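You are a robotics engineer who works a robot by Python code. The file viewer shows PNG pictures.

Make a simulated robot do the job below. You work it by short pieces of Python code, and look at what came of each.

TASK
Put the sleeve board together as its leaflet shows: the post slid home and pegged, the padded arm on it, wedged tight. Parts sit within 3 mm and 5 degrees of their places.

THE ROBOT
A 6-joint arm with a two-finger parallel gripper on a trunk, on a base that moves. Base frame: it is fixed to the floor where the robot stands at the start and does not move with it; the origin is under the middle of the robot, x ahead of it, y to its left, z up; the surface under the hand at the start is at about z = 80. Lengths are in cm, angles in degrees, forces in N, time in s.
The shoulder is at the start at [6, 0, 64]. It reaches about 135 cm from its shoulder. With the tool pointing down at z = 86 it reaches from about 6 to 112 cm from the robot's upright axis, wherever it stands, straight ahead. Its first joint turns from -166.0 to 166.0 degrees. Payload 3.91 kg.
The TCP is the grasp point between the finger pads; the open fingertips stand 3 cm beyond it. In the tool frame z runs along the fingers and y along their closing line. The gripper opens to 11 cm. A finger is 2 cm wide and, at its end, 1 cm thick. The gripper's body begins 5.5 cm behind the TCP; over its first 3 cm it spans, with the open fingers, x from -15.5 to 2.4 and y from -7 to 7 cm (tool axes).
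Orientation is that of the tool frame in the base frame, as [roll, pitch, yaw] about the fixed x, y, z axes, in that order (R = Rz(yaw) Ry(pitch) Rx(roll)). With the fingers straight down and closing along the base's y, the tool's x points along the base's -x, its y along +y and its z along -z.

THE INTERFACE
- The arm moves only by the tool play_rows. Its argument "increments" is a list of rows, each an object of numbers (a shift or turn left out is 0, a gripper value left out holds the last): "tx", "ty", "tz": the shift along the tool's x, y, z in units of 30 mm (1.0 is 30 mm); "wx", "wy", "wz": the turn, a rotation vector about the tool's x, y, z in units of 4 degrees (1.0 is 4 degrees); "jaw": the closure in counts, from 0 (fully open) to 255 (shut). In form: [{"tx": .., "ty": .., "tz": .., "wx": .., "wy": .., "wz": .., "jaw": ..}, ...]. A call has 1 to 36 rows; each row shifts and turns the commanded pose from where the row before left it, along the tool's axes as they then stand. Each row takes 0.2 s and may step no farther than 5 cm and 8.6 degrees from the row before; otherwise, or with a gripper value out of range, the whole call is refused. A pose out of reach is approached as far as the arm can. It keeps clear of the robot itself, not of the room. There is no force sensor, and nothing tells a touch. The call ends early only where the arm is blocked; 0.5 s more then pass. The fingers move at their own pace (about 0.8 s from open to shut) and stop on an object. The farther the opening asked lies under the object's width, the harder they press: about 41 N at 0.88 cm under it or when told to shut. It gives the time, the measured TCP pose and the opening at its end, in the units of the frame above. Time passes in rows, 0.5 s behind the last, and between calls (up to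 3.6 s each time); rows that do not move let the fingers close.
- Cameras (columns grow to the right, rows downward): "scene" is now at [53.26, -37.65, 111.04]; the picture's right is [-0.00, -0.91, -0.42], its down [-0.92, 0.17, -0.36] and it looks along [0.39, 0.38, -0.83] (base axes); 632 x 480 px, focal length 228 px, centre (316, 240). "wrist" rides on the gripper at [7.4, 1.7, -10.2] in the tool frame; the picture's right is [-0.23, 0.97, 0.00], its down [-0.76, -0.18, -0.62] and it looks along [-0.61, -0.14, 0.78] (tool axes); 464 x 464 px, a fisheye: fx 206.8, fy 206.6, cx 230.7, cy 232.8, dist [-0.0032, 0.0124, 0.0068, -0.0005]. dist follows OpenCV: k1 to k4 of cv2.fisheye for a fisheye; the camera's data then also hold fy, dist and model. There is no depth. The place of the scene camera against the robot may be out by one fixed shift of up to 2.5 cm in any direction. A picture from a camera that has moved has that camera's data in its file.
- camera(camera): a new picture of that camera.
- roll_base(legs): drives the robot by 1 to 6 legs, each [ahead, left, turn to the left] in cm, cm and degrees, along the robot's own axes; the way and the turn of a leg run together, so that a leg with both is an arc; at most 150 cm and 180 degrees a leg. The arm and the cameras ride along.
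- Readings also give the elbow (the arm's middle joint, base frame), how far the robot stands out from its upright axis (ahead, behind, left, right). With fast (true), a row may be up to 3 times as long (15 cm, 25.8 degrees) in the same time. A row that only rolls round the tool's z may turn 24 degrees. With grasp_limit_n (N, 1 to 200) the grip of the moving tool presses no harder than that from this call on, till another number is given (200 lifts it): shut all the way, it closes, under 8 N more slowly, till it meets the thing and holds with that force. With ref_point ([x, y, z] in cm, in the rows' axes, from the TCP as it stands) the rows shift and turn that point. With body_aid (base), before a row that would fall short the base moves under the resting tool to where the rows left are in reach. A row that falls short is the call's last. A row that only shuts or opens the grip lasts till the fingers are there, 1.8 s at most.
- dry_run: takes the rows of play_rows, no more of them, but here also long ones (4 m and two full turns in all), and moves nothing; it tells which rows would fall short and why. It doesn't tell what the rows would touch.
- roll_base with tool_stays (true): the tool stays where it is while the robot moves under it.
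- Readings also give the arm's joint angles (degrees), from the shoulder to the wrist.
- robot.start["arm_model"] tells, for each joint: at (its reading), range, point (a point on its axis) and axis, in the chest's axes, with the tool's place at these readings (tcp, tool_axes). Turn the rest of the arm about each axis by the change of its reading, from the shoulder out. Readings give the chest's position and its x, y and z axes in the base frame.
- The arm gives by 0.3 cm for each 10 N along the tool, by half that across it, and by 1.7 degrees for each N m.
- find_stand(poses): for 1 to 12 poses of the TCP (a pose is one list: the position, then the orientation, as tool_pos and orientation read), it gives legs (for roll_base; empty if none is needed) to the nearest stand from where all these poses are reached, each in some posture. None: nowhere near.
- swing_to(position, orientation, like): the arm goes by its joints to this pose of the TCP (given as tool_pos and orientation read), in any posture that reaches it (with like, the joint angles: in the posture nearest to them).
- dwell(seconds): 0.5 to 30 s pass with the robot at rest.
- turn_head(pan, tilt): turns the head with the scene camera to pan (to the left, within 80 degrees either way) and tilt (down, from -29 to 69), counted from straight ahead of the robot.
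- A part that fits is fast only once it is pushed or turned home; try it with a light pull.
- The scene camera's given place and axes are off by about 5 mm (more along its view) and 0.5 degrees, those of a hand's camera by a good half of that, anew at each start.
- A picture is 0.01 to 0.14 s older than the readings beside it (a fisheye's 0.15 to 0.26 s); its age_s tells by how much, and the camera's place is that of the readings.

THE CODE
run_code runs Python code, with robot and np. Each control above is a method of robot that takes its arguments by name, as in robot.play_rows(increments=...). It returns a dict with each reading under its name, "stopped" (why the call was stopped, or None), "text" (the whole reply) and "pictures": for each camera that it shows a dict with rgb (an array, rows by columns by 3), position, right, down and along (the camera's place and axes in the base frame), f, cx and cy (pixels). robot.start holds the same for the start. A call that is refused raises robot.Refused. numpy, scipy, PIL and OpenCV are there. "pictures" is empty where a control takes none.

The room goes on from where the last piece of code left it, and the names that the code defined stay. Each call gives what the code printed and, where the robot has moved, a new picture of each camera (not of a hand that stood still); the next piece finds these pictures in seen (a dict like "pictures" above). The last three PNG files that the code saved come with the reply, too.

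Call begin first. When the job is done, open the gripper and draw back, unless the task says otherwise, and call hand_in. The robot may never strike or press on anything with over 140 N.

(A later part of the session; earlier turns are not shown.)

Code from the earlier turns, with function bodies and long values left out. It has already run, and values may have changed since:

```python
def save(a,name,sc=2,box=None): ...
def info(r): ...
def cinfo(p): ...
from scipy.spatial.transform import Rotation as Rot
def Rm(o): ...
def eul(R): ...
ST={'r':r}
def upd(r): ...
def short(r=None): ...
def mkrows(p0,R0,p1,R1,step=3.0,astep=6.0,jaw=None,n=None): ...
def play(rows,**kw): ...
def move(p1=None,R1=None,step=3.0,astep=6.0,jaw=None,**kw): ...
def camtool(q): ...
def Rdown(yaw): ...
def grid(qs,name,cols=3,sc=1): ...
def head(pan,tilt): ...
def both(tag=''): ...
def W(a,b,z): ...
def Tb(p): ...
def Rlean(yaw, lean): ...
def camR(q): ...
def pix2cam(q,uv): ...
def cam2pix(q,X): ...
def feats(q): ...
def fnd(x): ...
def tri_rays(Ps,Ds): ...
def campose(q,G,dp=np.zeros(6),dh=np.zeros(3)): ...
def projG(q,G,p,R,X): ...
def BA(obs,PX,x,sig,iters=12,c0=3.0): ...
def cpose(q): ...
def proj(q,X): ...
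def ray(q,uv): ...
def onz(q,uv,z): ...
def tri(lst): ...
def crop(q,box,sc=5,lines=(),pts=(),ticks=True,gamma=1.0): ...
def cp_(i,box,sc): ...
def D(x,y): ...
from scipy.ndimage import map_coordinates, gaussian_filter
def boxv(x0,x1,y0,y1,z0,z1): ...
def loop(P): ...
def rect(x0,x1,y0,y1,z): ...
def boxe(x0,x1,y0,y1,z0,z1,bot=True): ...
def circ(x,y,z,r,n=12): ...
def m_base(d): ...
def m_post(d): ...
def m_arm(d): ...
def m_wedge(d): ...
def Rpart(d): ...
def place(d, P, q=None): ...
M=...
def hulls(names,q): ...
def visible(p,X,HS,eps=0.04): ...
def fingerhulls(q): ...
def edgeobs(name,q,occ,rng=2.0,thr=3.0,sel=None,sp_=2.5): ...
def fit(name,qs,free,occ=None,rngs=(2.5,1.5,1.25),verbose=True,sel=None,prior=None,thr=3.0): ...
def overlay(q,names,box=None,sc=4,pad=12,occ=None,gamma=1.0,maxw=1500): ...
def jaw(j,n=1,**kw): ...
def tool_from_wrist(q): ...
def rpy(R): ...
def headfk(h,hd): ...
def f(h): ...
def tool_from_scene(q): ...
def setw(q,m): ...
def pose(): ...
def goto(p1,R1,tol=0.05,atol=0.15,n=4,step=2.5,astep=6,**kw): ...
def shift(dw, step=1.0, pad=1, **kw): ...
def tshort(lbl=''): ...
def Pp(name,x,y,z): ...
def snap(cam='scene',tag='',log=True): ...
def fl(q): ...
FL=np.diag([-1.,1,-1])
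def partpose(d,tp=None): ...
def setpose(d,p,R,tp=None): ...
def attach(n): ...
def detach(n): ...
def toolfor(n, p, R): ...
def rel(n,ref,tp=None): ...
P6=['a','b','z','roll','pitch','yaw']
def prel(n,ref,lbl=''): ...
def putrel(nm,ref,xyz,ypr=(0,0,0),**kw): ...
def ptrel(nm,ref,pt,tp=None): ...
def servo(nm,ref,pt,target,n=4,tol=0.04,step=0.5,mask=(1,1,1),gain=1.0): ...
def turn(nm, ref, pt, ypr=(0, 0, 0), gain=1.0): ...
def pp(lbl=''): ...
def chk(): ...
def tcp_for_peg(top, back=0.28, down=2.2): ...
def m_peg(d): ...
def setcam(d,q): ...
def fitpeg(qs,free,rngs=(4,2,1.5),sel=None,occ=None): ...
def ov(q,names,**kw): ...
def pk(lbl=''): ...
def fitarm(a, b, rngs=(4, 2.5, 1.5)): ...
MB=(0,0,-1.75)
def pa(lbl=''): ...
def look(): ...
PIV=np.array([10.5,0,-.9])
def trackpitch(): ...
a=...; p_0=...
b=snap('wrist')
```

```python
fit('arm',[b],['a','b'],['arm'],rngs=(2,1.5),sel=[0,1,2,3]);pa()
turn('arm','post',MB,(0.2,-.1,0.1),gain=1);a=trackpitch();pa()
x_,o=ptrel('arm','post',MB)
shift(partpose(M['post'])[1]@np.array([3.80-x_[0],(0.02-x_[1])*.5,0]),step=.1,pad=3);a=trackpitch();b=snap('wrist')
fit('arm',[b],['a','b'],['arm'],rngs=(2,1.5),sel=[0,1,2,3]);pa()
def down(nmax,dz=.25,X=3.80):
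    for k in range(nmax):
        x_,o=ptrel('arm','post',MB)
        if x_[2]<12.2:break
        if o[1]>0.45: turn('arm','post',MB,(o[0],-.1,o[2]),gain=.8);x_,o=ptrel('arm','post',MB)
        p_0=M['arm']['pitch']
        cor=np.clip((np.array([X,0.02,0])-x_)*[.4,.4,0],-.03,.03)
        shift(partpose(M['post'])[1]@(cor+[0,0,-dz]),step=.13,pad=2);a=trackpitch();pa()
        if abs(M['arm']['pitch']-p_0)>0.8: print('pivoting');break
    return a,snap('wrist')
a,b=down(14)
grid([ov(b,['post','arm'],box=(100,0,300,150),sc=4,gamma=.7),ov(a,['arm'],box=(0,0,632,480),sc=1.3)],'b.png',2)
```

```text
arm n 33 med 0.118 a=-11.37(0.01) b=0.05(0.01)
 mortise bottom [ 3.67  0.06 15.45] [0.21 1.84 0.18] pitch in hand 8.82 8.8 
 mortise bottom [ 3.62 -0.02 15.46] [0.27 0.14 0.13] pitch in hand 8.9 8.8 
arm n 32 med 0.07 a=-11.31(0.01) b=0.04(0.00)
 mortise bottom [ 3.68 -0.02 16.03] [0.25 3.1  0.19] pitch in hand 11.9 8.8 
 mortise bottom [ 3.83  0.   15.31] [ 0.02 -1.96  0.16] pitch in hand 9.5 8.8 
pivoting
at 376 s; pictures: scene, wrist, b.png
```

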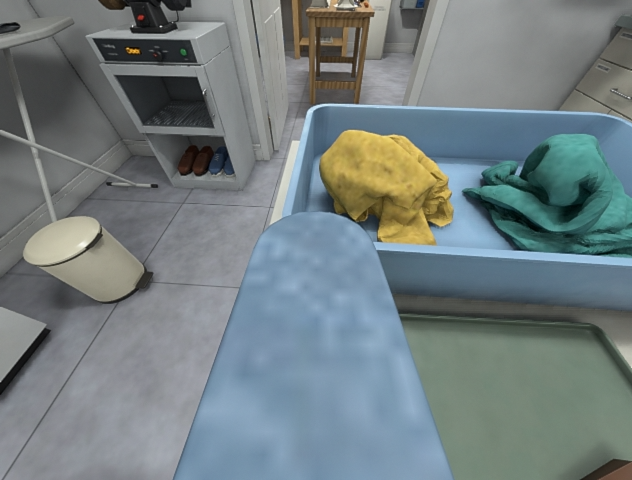

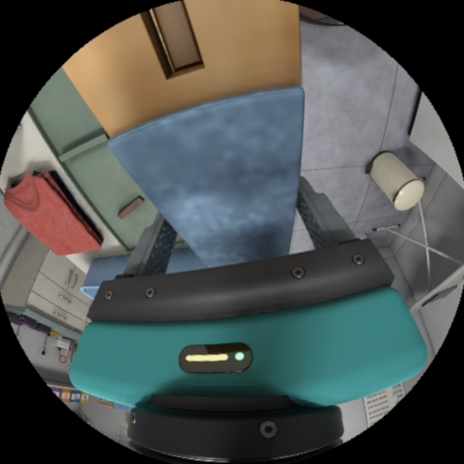

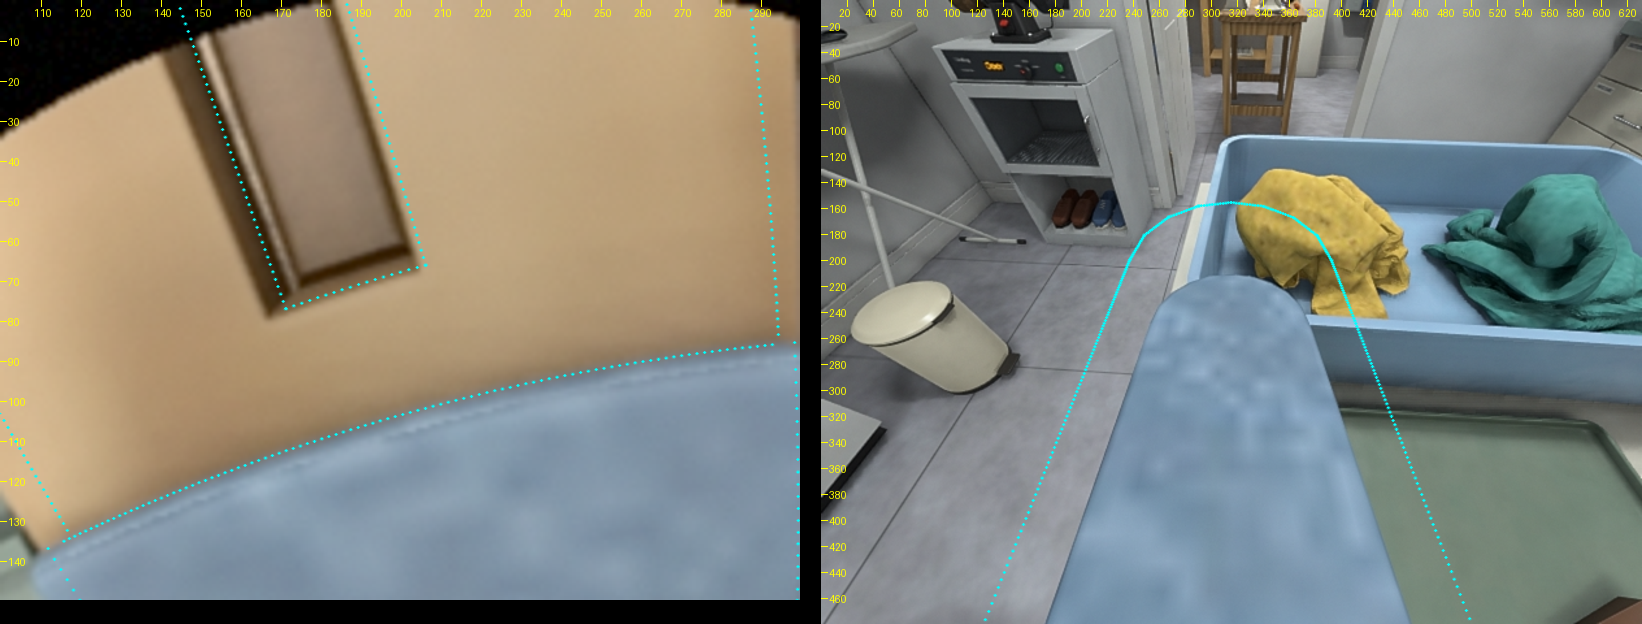

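```python
d=M['arm'];c=Rpart(d)@PIV+[d['a'],d['b'],d['z']]
for pit in np.arange(12,22,1.):
    dd=dict(d);dd['pitch']=pit;dd['a'],dd['b'],dd['z']=map(float,c-Rpart(dd)@PIV)
    u=proj(a,place(dd,[[d['x1']+d['w1'],0,d['ph']]],a))[0];print(pit,u)
    if u[1]<214: keep_=dd
d.update(keep_)
fit('arm',[a,b],['a','b','z','pitch','yaw'],['arm'],rngs=(6,4,2.5,1.5));pa();tshort()
print({k:round(d[k],2) for k in P6})
for pt in [(-2.55,0,-1.8),(2.55,0,-1.8),(-2.55,0,0),(2.55,0,0),(16.4,0,-1.8),(35.5,0,-1.8)]: print(pt,ptrel('arm','post',pt)[0])
grid([ov(b,['post','arm'],box=(40,0,380,280),sc=2.5,gamma=.7),ov(a,['arm'],box=(0,0,632,480),sc=1.3),ov(b,['post'],box=(130,0,250,110),sc=6,gamma=.6)],'b.png',2)
```

```text
12.0 [314.908 174.251]
13.0 [314.889 181.34 ]
14.0 [314.869 188.111]
15.0 [314.851 194.595]
16.0 [314.832 200.821]
17.0 [314.815 206.814]
18.0 [314.797 212.597]
19.0 [314.779 218.19 ]
20.0 [314.762 223.61 ]
21.0 [314.745 228.874]
arm n 136 med 0.222 a=-11.14(0.01) b=0.04(0.01) z=1.77(0.02) pitch=17.14(0.03) yaw=-0.06(0.02)
 mortise bottom [ 3.62 -0.   16.66] [0.02 5.68 0.2 ] pitch in hand 17.14 8.8 
 t 376.1 T [ 50.03 -49.39 100.9 ] rpy [  0.21 -11.46   3.8 ] w 8.8  J [9.4, 76.2, -53.0]
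{'a': -11.14, 'b': 0.04, 'z': 1.77, 'roll': -0.2, 'pitch': 17.14, 'yaw': -0.06}
(-2.55, 0, -1.8) [ 1.078 -0.011 16.861]
(2.55, 0, -1.8) [ 6.153  0.007 16.356]
(-2.55, 0, 0) [ 1.256 -0.011 18.652]
(2.55, 0, 0) [ 6.331  0.007 18.148]
(16.4, 0, -1.8) [19.935  0.056 14.986]
(35.5, 0, -1.8) [38.941  0.124 13.096]
at 376 s; pictures: b.png
```

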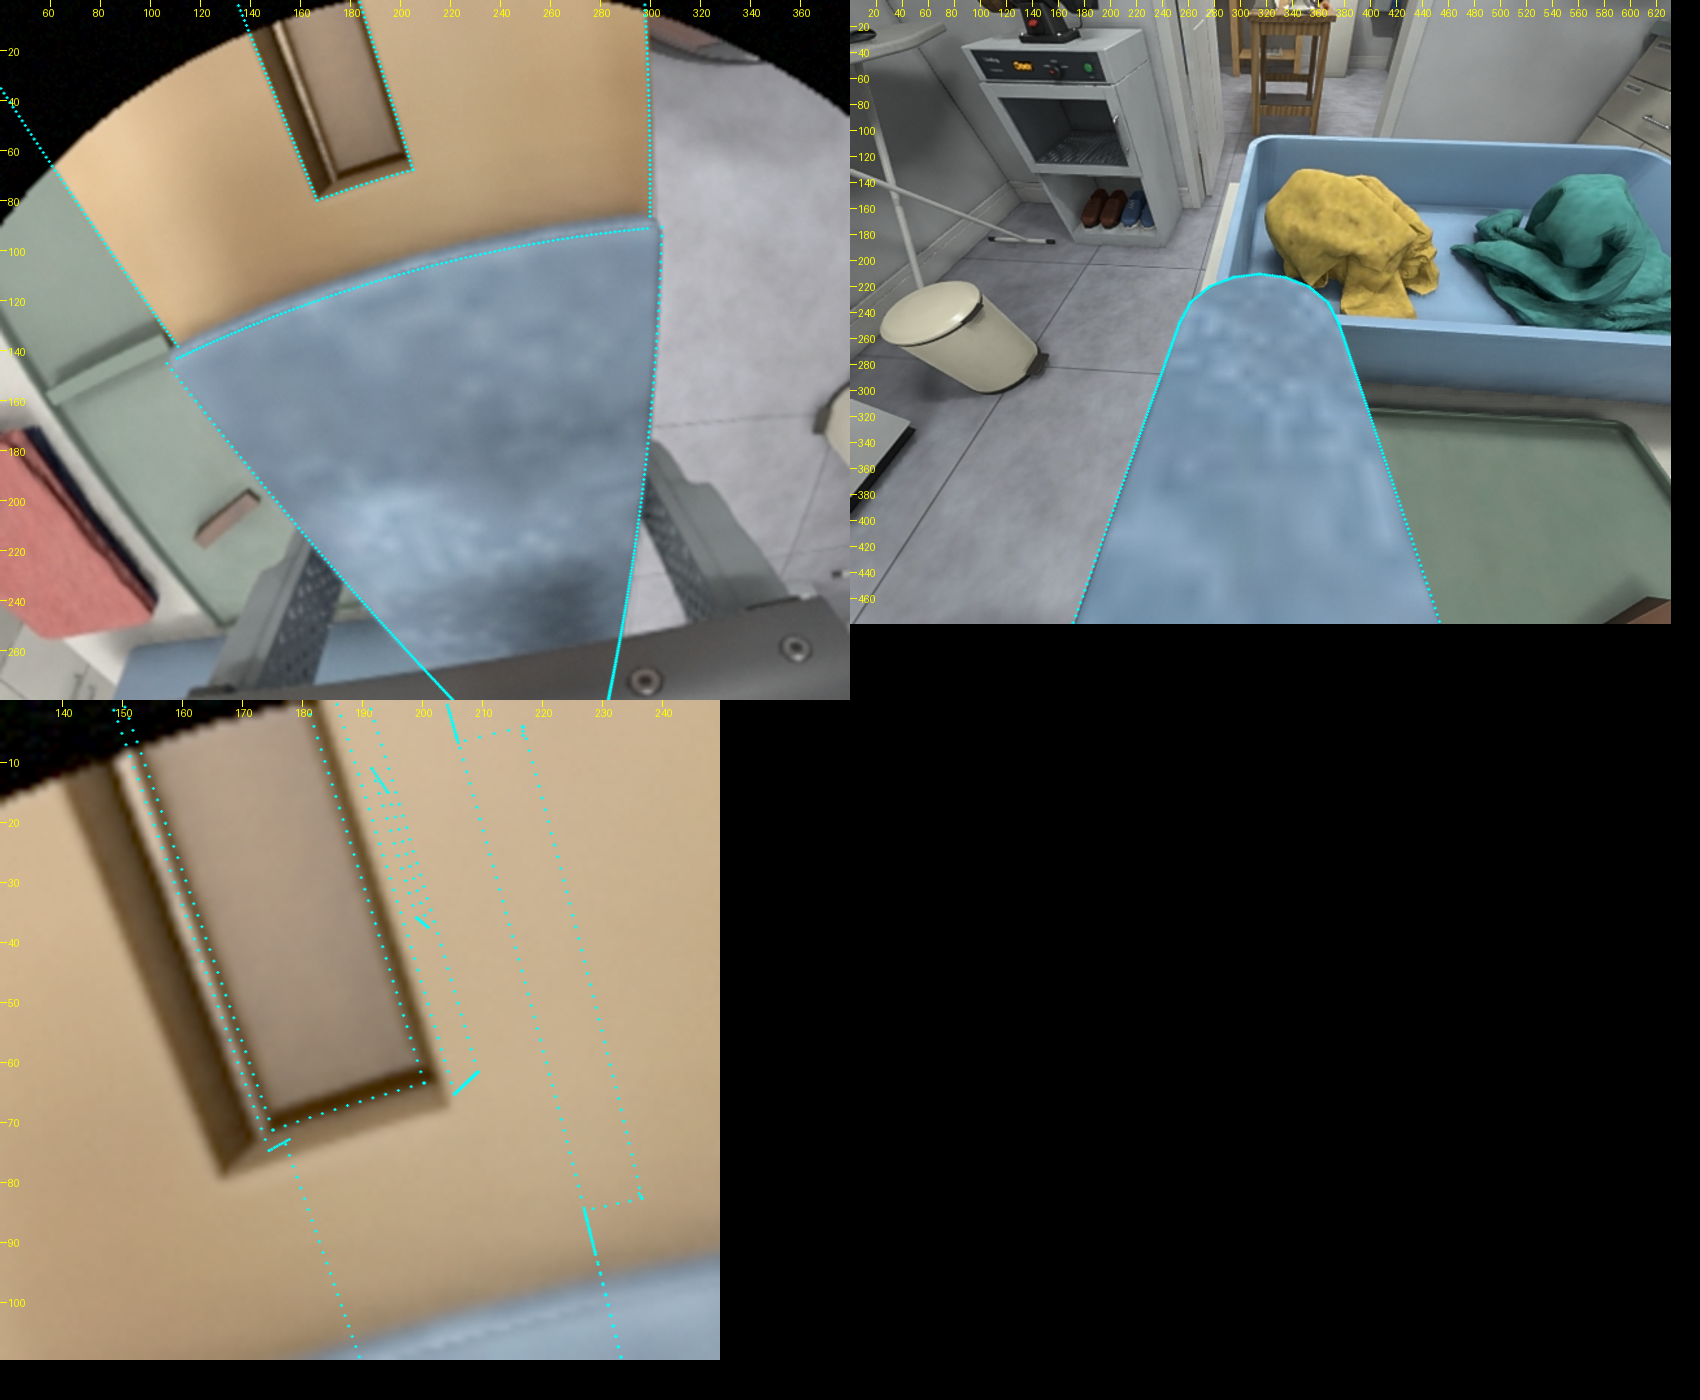

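```python
M['arm']['t']=1.8
# hinge point from the first and the present in-hand pose
R1=Rm([0,-.3,0]);R2=Rm([0,M['arm']['pitch'],0]);o1=np.array([-11.42,0,-1.29]);o2=np.array([M['arm']['a'],0,M['arm']['z']])
ix=[0,2];pv=np.linalg.solve((R1-R2)[np.ix_(ix,ix)],(o2-o1)[ix]);print('hinge',pv)
PIV=np.array([pv[0],0,pv[1]])
def hinge_tool():
    d=M['arm'];return FL@(Rpart(d)@PIV+[d['a'],d['b'],d['z']])
FE=np.array([2.55,0,-1.8])
def hinge_target(th,xf,zf,y=0.02):
    p0,R0=partpose(M['post']);return p0+R0@(np.array([xf,y,zf])+Rm([0,th,0])@(PIV-FE))
def hinge_now():
    p,R=pose();return p+R@hinge_tool()
def path_rows(pts): # pts: list of (hinge world point, tool R); increments from the present pose
    p,R=pose();h=hinge_tool();rows=[]
    for c,R1 in pts:
        p1=c-R1@h;rows+=mkrows(p,R,p1,R1,n=1);p,R=p1,R1
    return rows
p,R=pose();x_,o=ptrel('arm','post',FE);print(x_,o)
th0=o[1];pts=[]
for s in np.linspace(0,1,9)[1:]:
    Rt=R@Rot.from_euler('y',6*s,degrees=True).as_matrix()
    pts.append((hinge_target(th0+6*s,x_[0],x_[2],x_[1]),Rt))
print(rpy(pts[-1][1]))
play(path_rows(pts)+[{},{}])
def refit(rng=8):
    a=snap();b=snap('wrist');d=M['arm'];c=Rpart(d)@PIV+[d['a'],d['b'],d['z']];im=gaussian_filter(np.asarray(a['rgb'],float),(1.2,1.2,0))
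    blue=(im[...,2]-im[...,0]);sc=[]
    for dp in np.arange(-rng,rng+.01,.1):
        dd=dict(d);dd['pitch']+=dp;dd['a'],dd['b'],dd['z']=map(float,c-Rpart(dd)@PIV)
        E_=place(dd,np.array(m_arm(dd)[0]).reshape(-1,3),a).reshape(-1,2,3)
        X=np.concatenate([np.linspace(E_[k,0],E_[k,1],n_) for k,n_ in [(k,4) for k in range(14,22)]+[(9,40),(13,40)]])
        X=X[(X-cpose(a)[0])@cpose(a)[1][:,2]>1];U=proj(a,X);U=U[(U[:,0]>3)&(U[:,0]<628)&(U[:,1]>3)&(U[:,1]<476)]
        g=0
        for k in range(3):
            gx=map_coordinates(im[...,k],[U[:,1],U[:,0]+1],order=1)-map_coordinates(im[...,k],[U[:,1],U[:,0]-1],order=1)
            gy=map_coordinates(im[...,k],[U[:,1]+1,U[:,0]],order=1)-map_coordinates(im[...,k],[U[:,1]-1,U[:,0]],order=1)
            g=g+gx**2+gy**2
        sc.append((np.clip(np.sqrt(g),0,25).mean() if len(U)>10 else 0,dd))
    d.update(max(sc,key=lambda s:s[0])[1])
    fit('arm',[a,b],['a','b','z','pitch','yaw'],['arm','post'],rngs=(3,2,1.5),verbose=False,prior=dict(a=.15,z=.15))
    x_,o=ptrel('arm','post',FE);print('front edge',np.round(x_,2),np.round(o,2),'in hand',{k:round(d[k],2) for k in('a','b','z','pitch')},'over bracket',round(x_[2]-(20.24-x_[0])*np.tan(np.radians(o[1]))-M['post']['h'],2),ST['r']['width'],ST['r']['stopped'] or '')
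    return a,b
a,b=refit();tshort()
grid([ov(b,['post','arm'],box=(40,0,380,280),sc=2.5,gamma=.7),ov(a,['arm'],box=(0,0,632,480),sc=1.3)],'b.png',2)
```

```text
hinge [10.129  0.559]
[ 6.153  0.007 16.356] [0.02  5.678 0.204]
[ 0.208 -5.461  3.823]
front edge [ 6.06 -0.   16.78] [ 0.17 15.43  0.24] in hand {'a': -11.01, 'b': 0.05, 'z': 2.3, 'pitch': 21.1} over bracket 1.03 8.81 
 t 378.2 T [ 50.23 -49.4  100.01] rpy [ 0.35 -5.67  3.77] w 8.81  J [4.7, 79.3, -50.4]
at 378 s; pictures: scene, wrist, b.png
```

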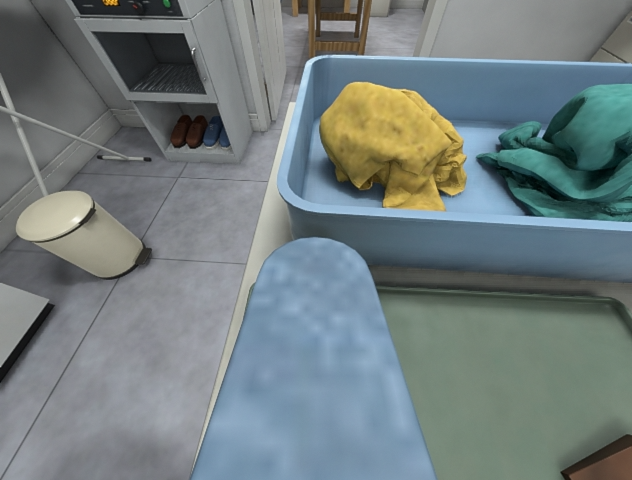

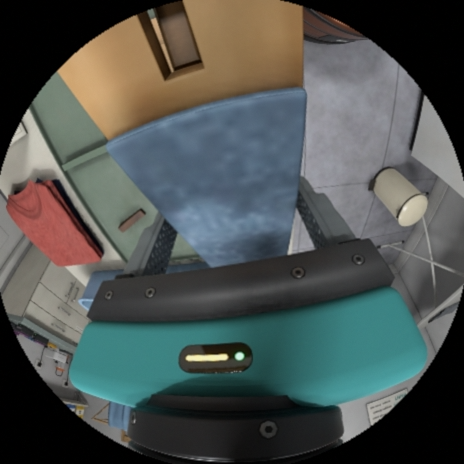

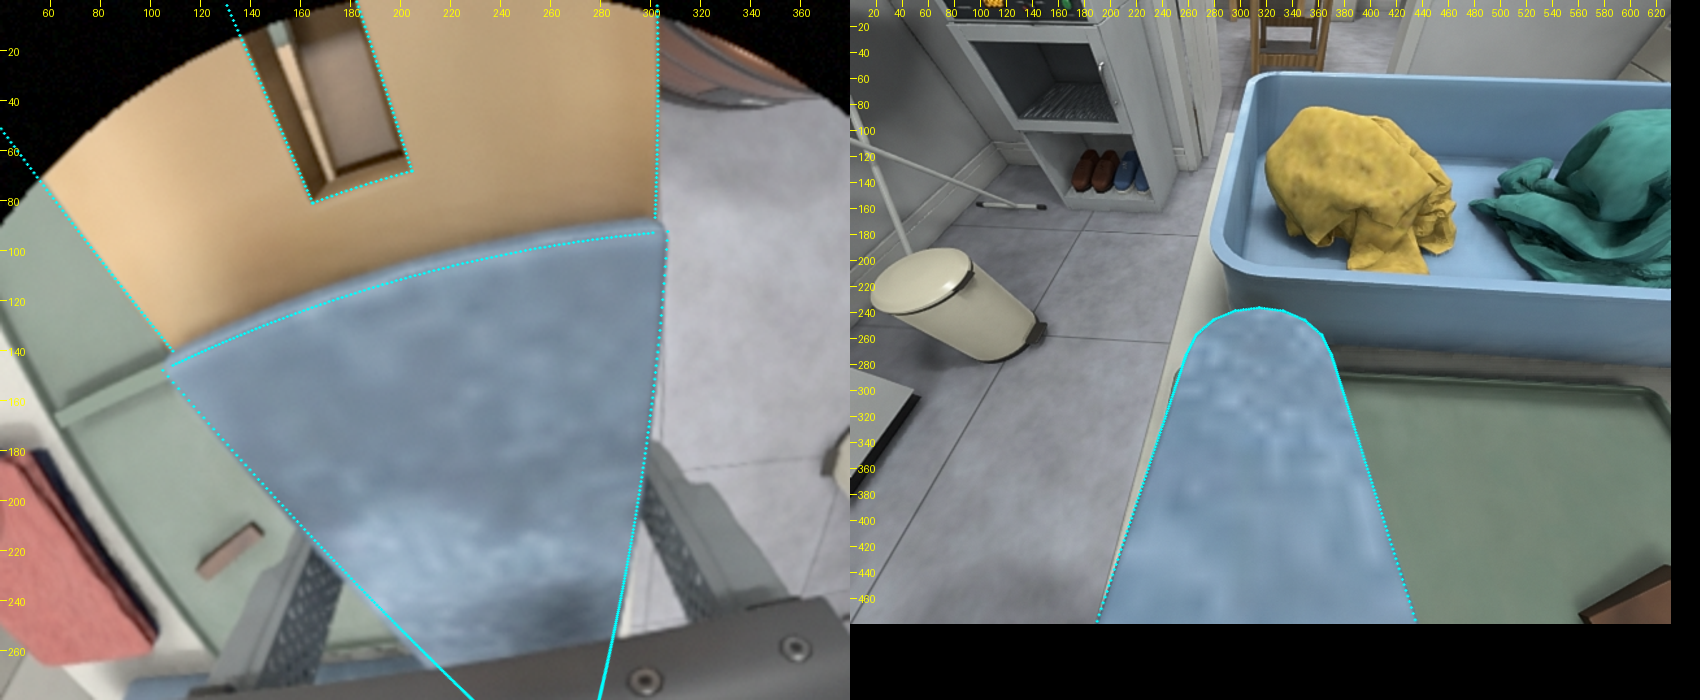

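```python
HB=M['post']['h']
def on_bracket(th,xf=6.29): return hinge_target(th,xf,HB+(20.24-xf)*np.tan(np.radians(th)),0.01)
p,R=pose();c0=hinge_now();print(Tb(c0),Tb(hinge_target(19.3,6.15,16.78)),Tb(on_bracket(18.2)),Tb(on_bracket(14.5)))
def hinge_to(c1,R1=None,n=4):
    p,R=pose();c0=p+R@hinge_tool();R1=R if R1 is None else R1;rv=Rot.from_matrix(R.T@R1).as_rotvec()
    return play(path_rows([(c0+(c1-c0)*s,R@Rot.from_rotvec(rv*s).as_matrix()) for s in np.linspace(0,1,n+1)[1:]])+[{},{}])
hinge_to(hinge_target(19.3,6.15,16.78,0.01),R@Rot.from_euler('y',3,degrees=True).as_matrix(),n=5);a,b=refit(5)
hinge_to(on_bracket(18.0));a,b=refit(5)
grid([ov(b,['post','arm'],box=(40,0,380,280),sc=2.5,gamma=.7),ov(a,['arm'],box=(0,0,632,480),sc=1.3),ov(b,['post'],box=(120,0,250,110),sc=6,gamma=.6)],'b.png',2)
```

```text
[ 48.962 -49.44   99.053] [ 49.052 -49.438  98.522] [ 49.196 -49.439  98.308] [ 49.188 -49.44   97.842]
front edge [ 6.21 -0.01 17.47] [-0.1  22.85  0.15] in hand {'a': -10.68, 'b': 0.02, 'z': 3.23, 'pitch': 25.91} over bracket -0.27 8.8 
front edge [ 6.29  0.07 16.67] [-0.2  19.66  0.04] in hand {'a': -10.88, 'b': 0.04, 'z': 2.77, 'pitch': 22.34} over bracket -0.14 8.8
at 381 s; pictures: scene, wrist, b.png
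```

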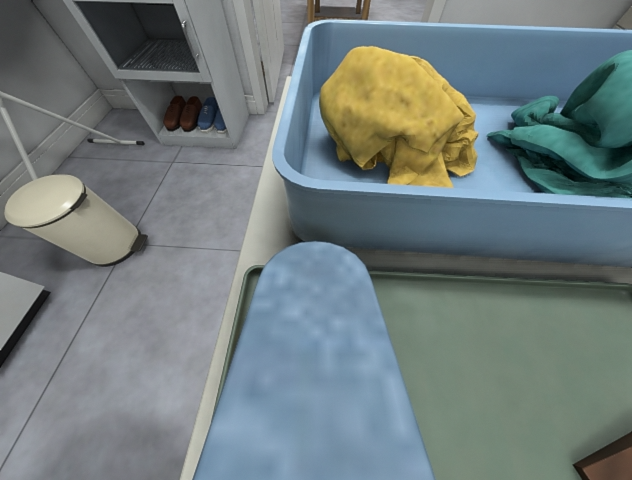

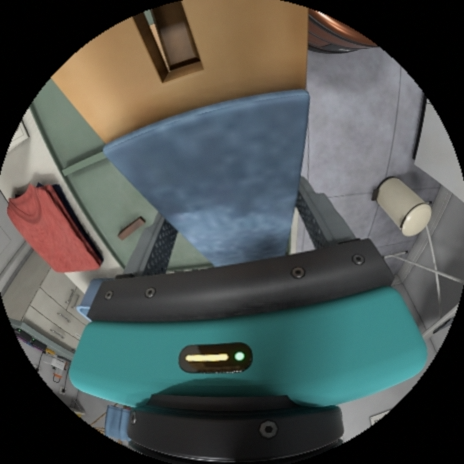

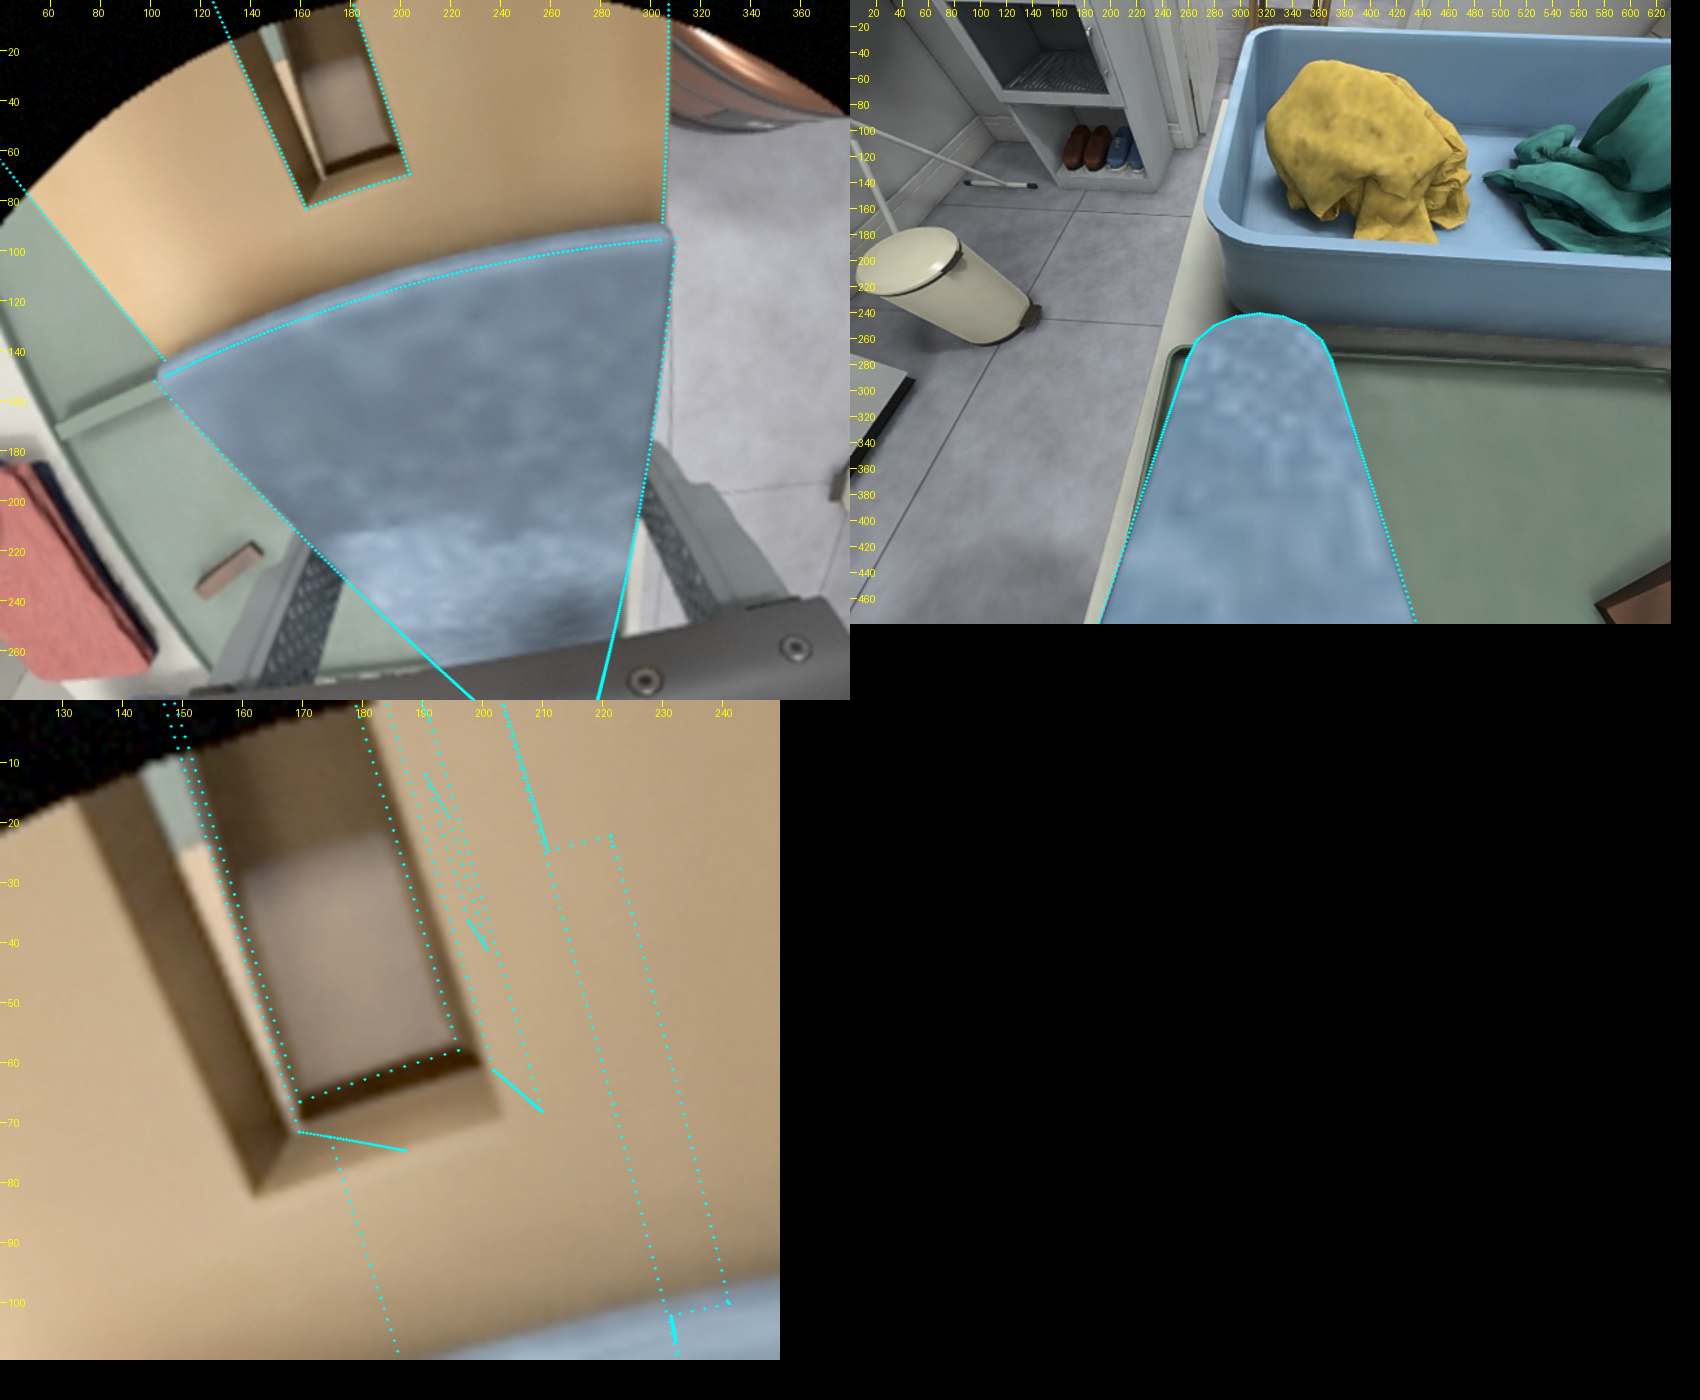

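```python
def on_bracket(th,xf=6.31): return hinge_target(th,xf,HB-0.1+(20.24-xf)*np.tan(np.radians(th)),0.02)
for th in (17.8,16.2,15.0):
    hinge_to(on_bracket(th));a,b=refit(4)
tshort()
grid([ov(b,['post','arm'],box=(40,0,380,280),sc=2.5,gamma=.7),ov(b,['post'],box=(120,0,250,110),sc=6,gamma=.6)],'b.png',2)
```

```text
front edge [ 6.34 -0.05 16.25] [-0.11 18.24  0.15] in hand {'a': -10.97, 'b': 0.04, 'z': 2.5, 'pitch': 20.91} over bracket -0.16 8.8 
front edge [ 6.28 -0.01 15.87] [-0.18 16.7   0.06] in hand {'a': -11.04, 'b': 0.04, 'z': 2.24, 'pitch': 19.4} over bracket -0.15 8.8 
front edge [ 6.26 -0.05 15.46] [-0.11 15.1   0.13] in hand {'a': -11.12, 'b': 0.04, 'z': 1.97, 'pitch': 17.8} over bracket -0.14 8.8 
 t 385.1 T [ 50.44 -49.43  98.44] rpy [ 0.08 -2.7   3.76] w 8.8  J [2.2, 79.5, -49.1]
at 385 s; pictures: scene, wrist, b.png
```

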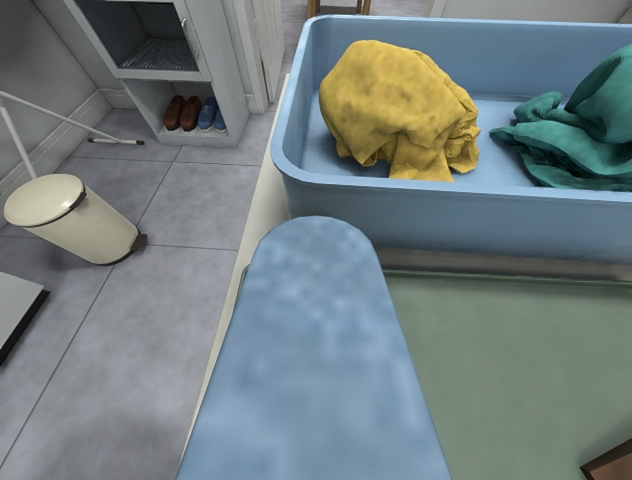

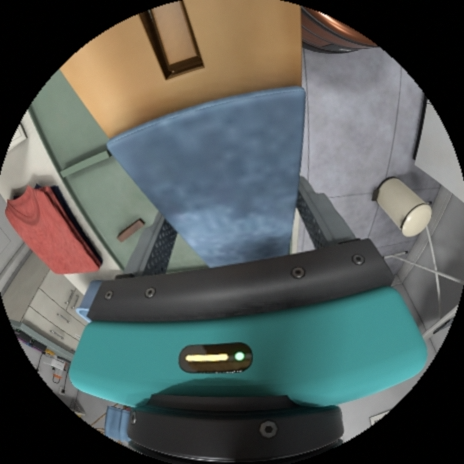

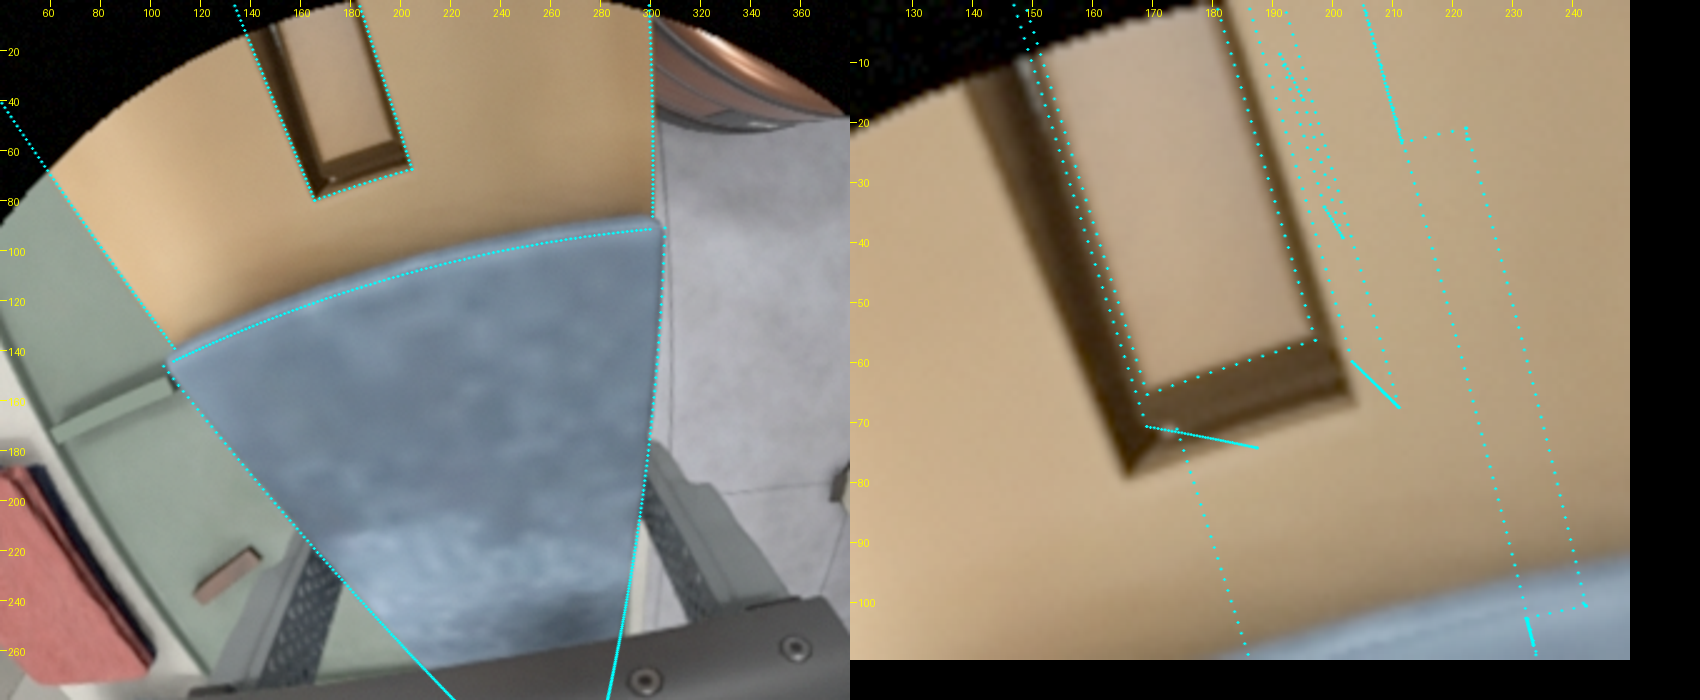

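```python
for th in (14.0,13.3):
    hinge_to(on_bracket(th));a,b=refit(4)
tshort()
```

```text
front edge [ 6.28 -0.04 15.44] [-0.18 15.09  0.11] in hand {'a': -11.13, 'b': 0.04, 'z': 1.94, 'pitch': 17.7} over bracket -0.15 8.8 
front edge [ 6.29 -0.02 15.44] [-0.27 15.1   0.12] in hand {'a': -11.13, 'b': 0.04, 'z': 1.94, 'pitch': 17.68} over bracket -0.15 8.8 
 t 387.7 T [ 50.47 -49.39  98.43] rpy [-0.07 -2.58  3.81] w 8.8  J [1.9, 79.4, -49.0]
at 388 s; pictures: scene, wrist
```

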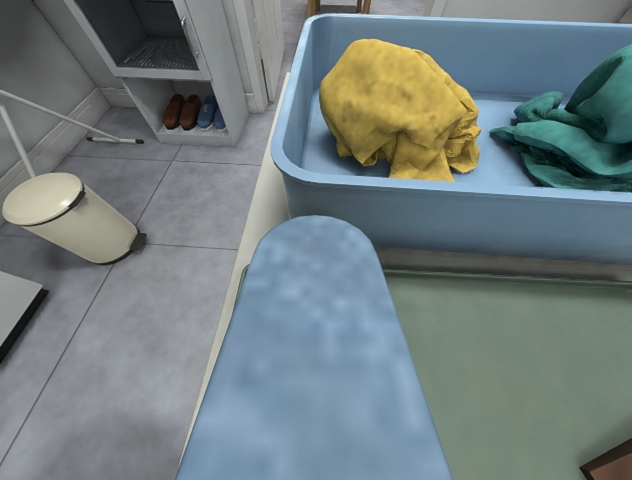

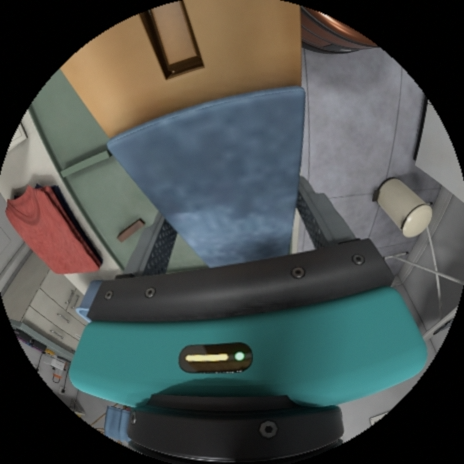

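```python
shift([0,0,.33],step=.15,pad=2);a,b=refit(2)
jaw(60,2);jaw(44,3);a,b=refit(2)
upd(robot.dwell(seconds=3));a,b=refit(2);tshort()
grid([ov(b,['post','arm'],box=(40,0,380,280),sc=2.5,gamma=.7),ov(b,['post'],box=(120,0,250,110),sc=6,gamma=.6)],'b.png',2)
```

```text
front edge [ 6.29 -0.   15.45] [-0.25 15.09  0.19] in hand {'a': -11.13, 'b': 0.04, 'z': 1.93, 'pitch': 17.67} over bracket -0.14 8.8 
front edge [ 6.28 -0.   15.46] [ 0.17 15.07  0.27] in hand {'a': -11.23, 'b': 0.01, 'z': 1.96, 'pitch': 17.58} over bracket -0.12 9.1 
front edge [ 6.29  0.01 15.46] [ 0.18 15.09  0.25] in hand {'a': -11.21, 'b': 0.03, 'z': 1.95, 'pitch': 17.6} over bracket -0.13 9.1 
 t 393.2 T [ 50.55 -49.35  98.42] rpy [ 0.36 -2.51  3.82] w 9.1  J [2.2, 79.8, -49.1]
at 393 s; pictures: scene, wrist, b.png
```

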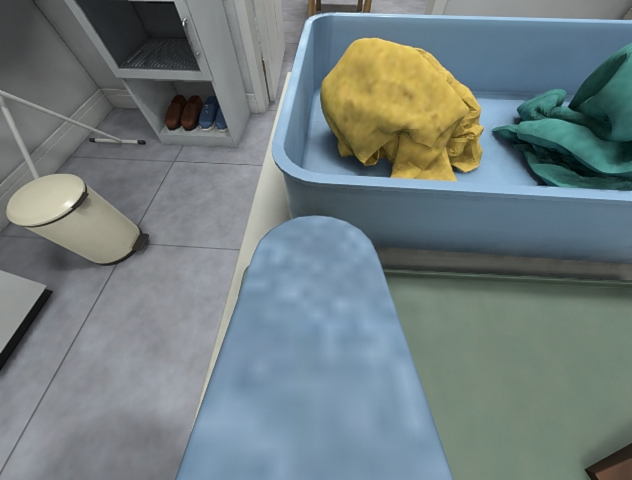

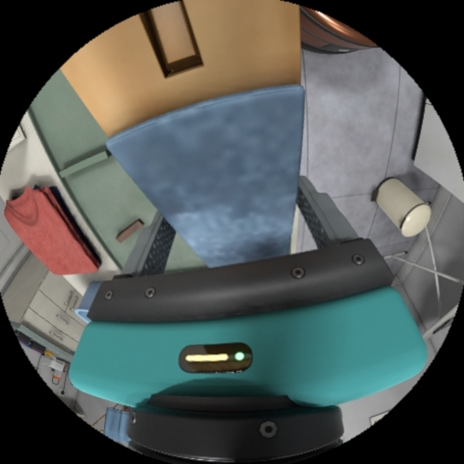

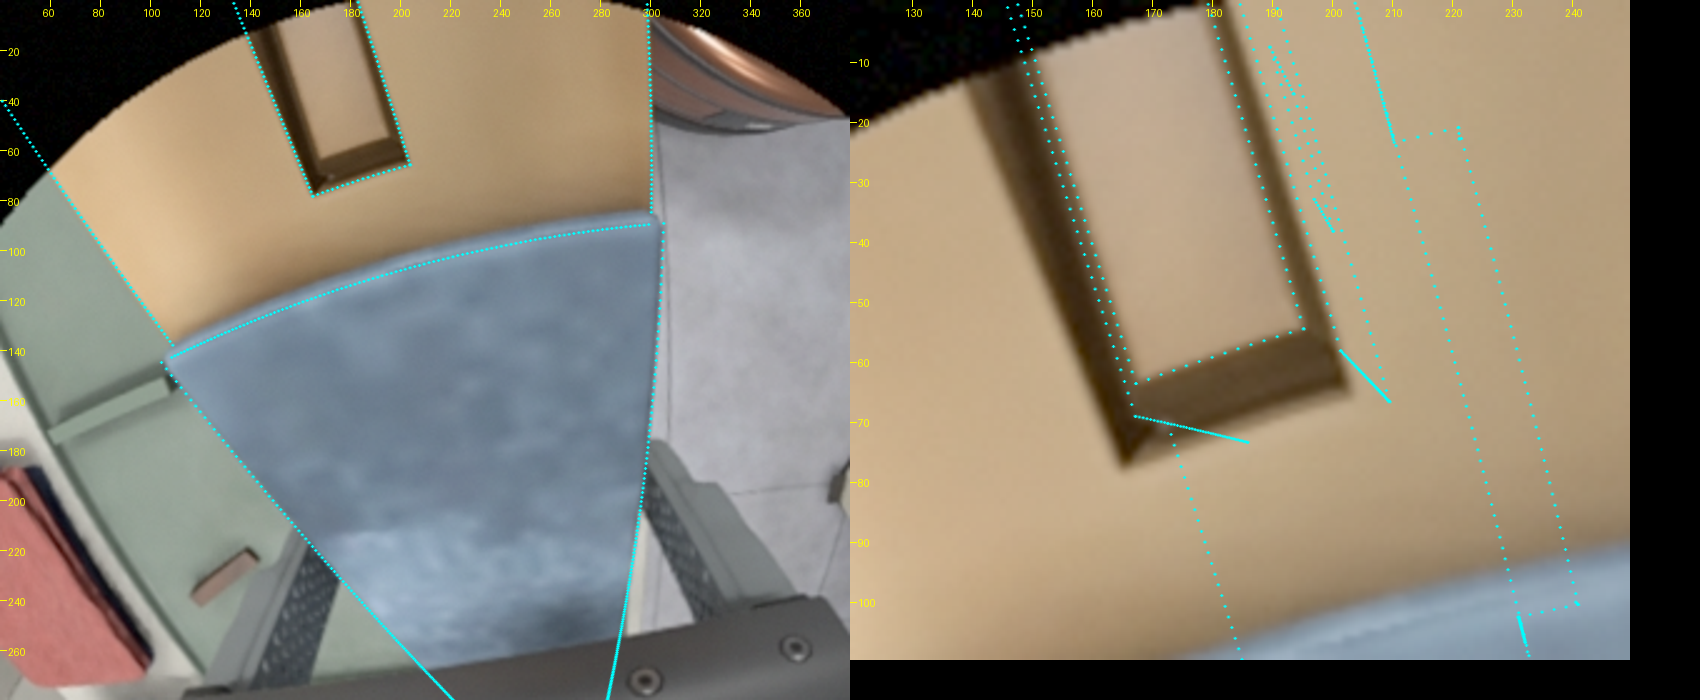

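```python
detach('arm');M['arm']['roll']=0
pA,RA=partpose(M['arm']);p,R=pose();h=hinge_tool() if False else None
Rt=Rdown(45+M['arm']['yaw'])
ht=FL@np.array([-1.0,0,-0.9])   # hinge in the tool: rear finger edge, 0.9 beyond the TCP
PIV=np.array([18.5,0,0.56]);pg=pA+RA@PIV-Rt@ht;print(Tb(p),Tb(pg),Tb(p+R@ht),RA.T@(p+R@ht-pA))
goto(pg,Rt,n=3,step=.8,tol=.04);tshort()
a,b=both();fit('arm',[a,b],['a','b','z','pitch','yaw'],['arm','post'],rngs=(2,1.5),prior=dict(a=.05,z=.05));print(ptrel('arm','post',FE))
grid([ov(b,['post','arm'],box=(40,0,380,280),sc=2.5,gamma=.7),ov(a,['arm'],box=(0,0,632,480),sc=1.3)],'b.png',2)
```

```text
[ 50.546 -49.347  98.418] [ 58.256 -48.804  96.505] [ 49.589 -49.406  97.475] [10.59  -0.017  0.365]
 t 397.1 T [ 58.22 -48.87  96.48] rpy [0.02 0.22 3.78] w 9.1  J [-0.1, 80.7, -43.3]
arm n 104 med 0.425 a=39.22(0.01) b=-50.03(0.02) z=99.89(0.04) pitch=15.05(0.09) yaw=3.75(0.04)
(array([ 6.229,  0.051, 15.469]), array([-0.   , 15.051,  0.155]))
at 398 s; pictures: scene, wrist, b.png
```

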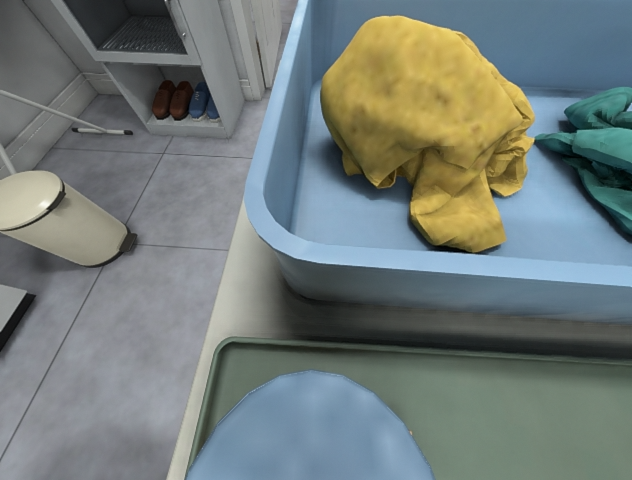

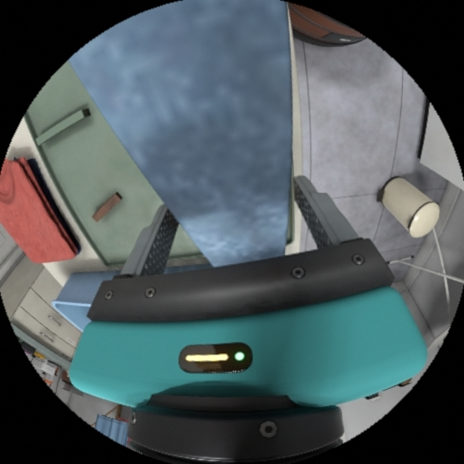

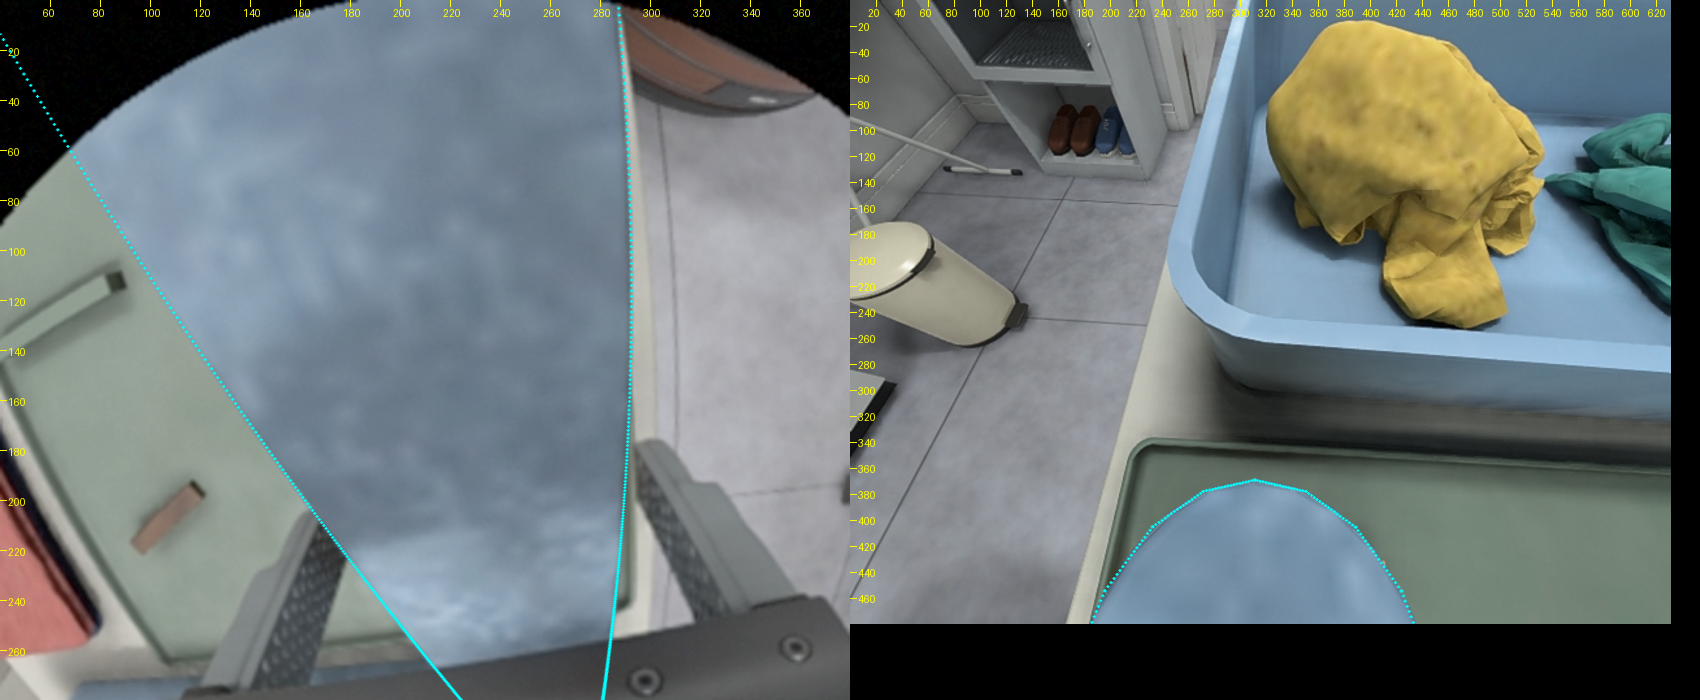

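```python
M['arm']['x1']-=0.06   # the nose as seen from here, so the mortise stays where it was measured directly
fit('arm',[a,b],['a','b','z','pitch','yaw'],['arm','post'],rngs=(2,1.5),prior=dict(a=.05,z=.05));print(ptrel('arm','post',FE))
shift(W(0,.07,0),pad=2)
jaw(62,2);jaw(72,2);jaw(82,2);jaw(100,2);jaw(255,2);tshort()
attach('arm');a,b=refit(2)
def hz(): 
    p0,R0=partpose(M['post']);return R0.T@(hinge_now()-p0)
def hinge_post(x_,z_,y_=0.08,n=4):
    p0,R0=partpose(M['post']);return hinge_to(p0+R0@np.array([x_,y_,z_]),n=n)
print(hz())
def Xh(th): # hinge X that keeps the mortise on the tenon
    t=np.radians(th)
    return 6.31+(18.5-2.55)*np.cos(t)+2.36*np.sin(t) if th>0 else 3.81+18.5*np.cos(t)+1.46*np.sin(t)
for th,zf in ((12.5,15.4),(10,15.3),(8,15.2)):
    t=np.radians(th);hinge_post(Xh(th),zf-15.95*np.sin(t)+2.36*np.cos(t),n=5);a,b=refit(4);print('   hinge',hz())
grid([ov(b,['post','arm'],box=(40,0,380,280),sc=2.5,gamma=.7),ov(a,['arm'],box=(0,0,632,480),sc=1.3)],'b.png',2)
```

```text
arm n 106 med 0.426 a=39.28(0.02) b=-50.03(0.02) z=99.88(0.04) pitch=15.08(0.10) yaw=3.75(0.04)
(array([ 6.287,  0.051, 15.455]), array([-0.   , 15.077,  0.146]))
 t 402.6 T [ 58.14 -48.82  96.48] rpy [ 0.01 -0.07  3.82] w 7.74  J [0.1, 80.4, -43.4]
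front edge [ 6.33  0.02 15.52] [-0.   15.36  0.26] in hand {'a': -18.84, 'b': 0.01, 'z': 3.5, 'pitch': 15.43} over bracket -0.13 7.74 
[22.334  0.094 13.572]
front edge [ 6.26  0.01 15.63] [-0.07 13.38  0.45] in hand {'a': -19.0, 'b': 0.03, 'z': 2.96, 'pitch': 13.58} over bracket 0.48 7.74 
   hinge [22.327  0.135 14.233]
front edge [ 6.38  0.01 15.81] [-0.04 11.77  0.12] in hand {'a': -19.09, 'b': 0.05, 'z': 2.4, 'pitch': 11.94} over bracket 1.09 7.74 
   hinge [22.473  0.04  14.861]
front edge [ 6.3  -0.   15.91] [-0.05 10.29  0.23] in hand {'a': -19.18, 'b': 0.05, 'z': 1.91, 'pitch': 10.39} over bracket 1.55 7.74 
   hinge [22.411  0.066 15.378]
at 407 s; pictures: scene, wrist, b.png
```

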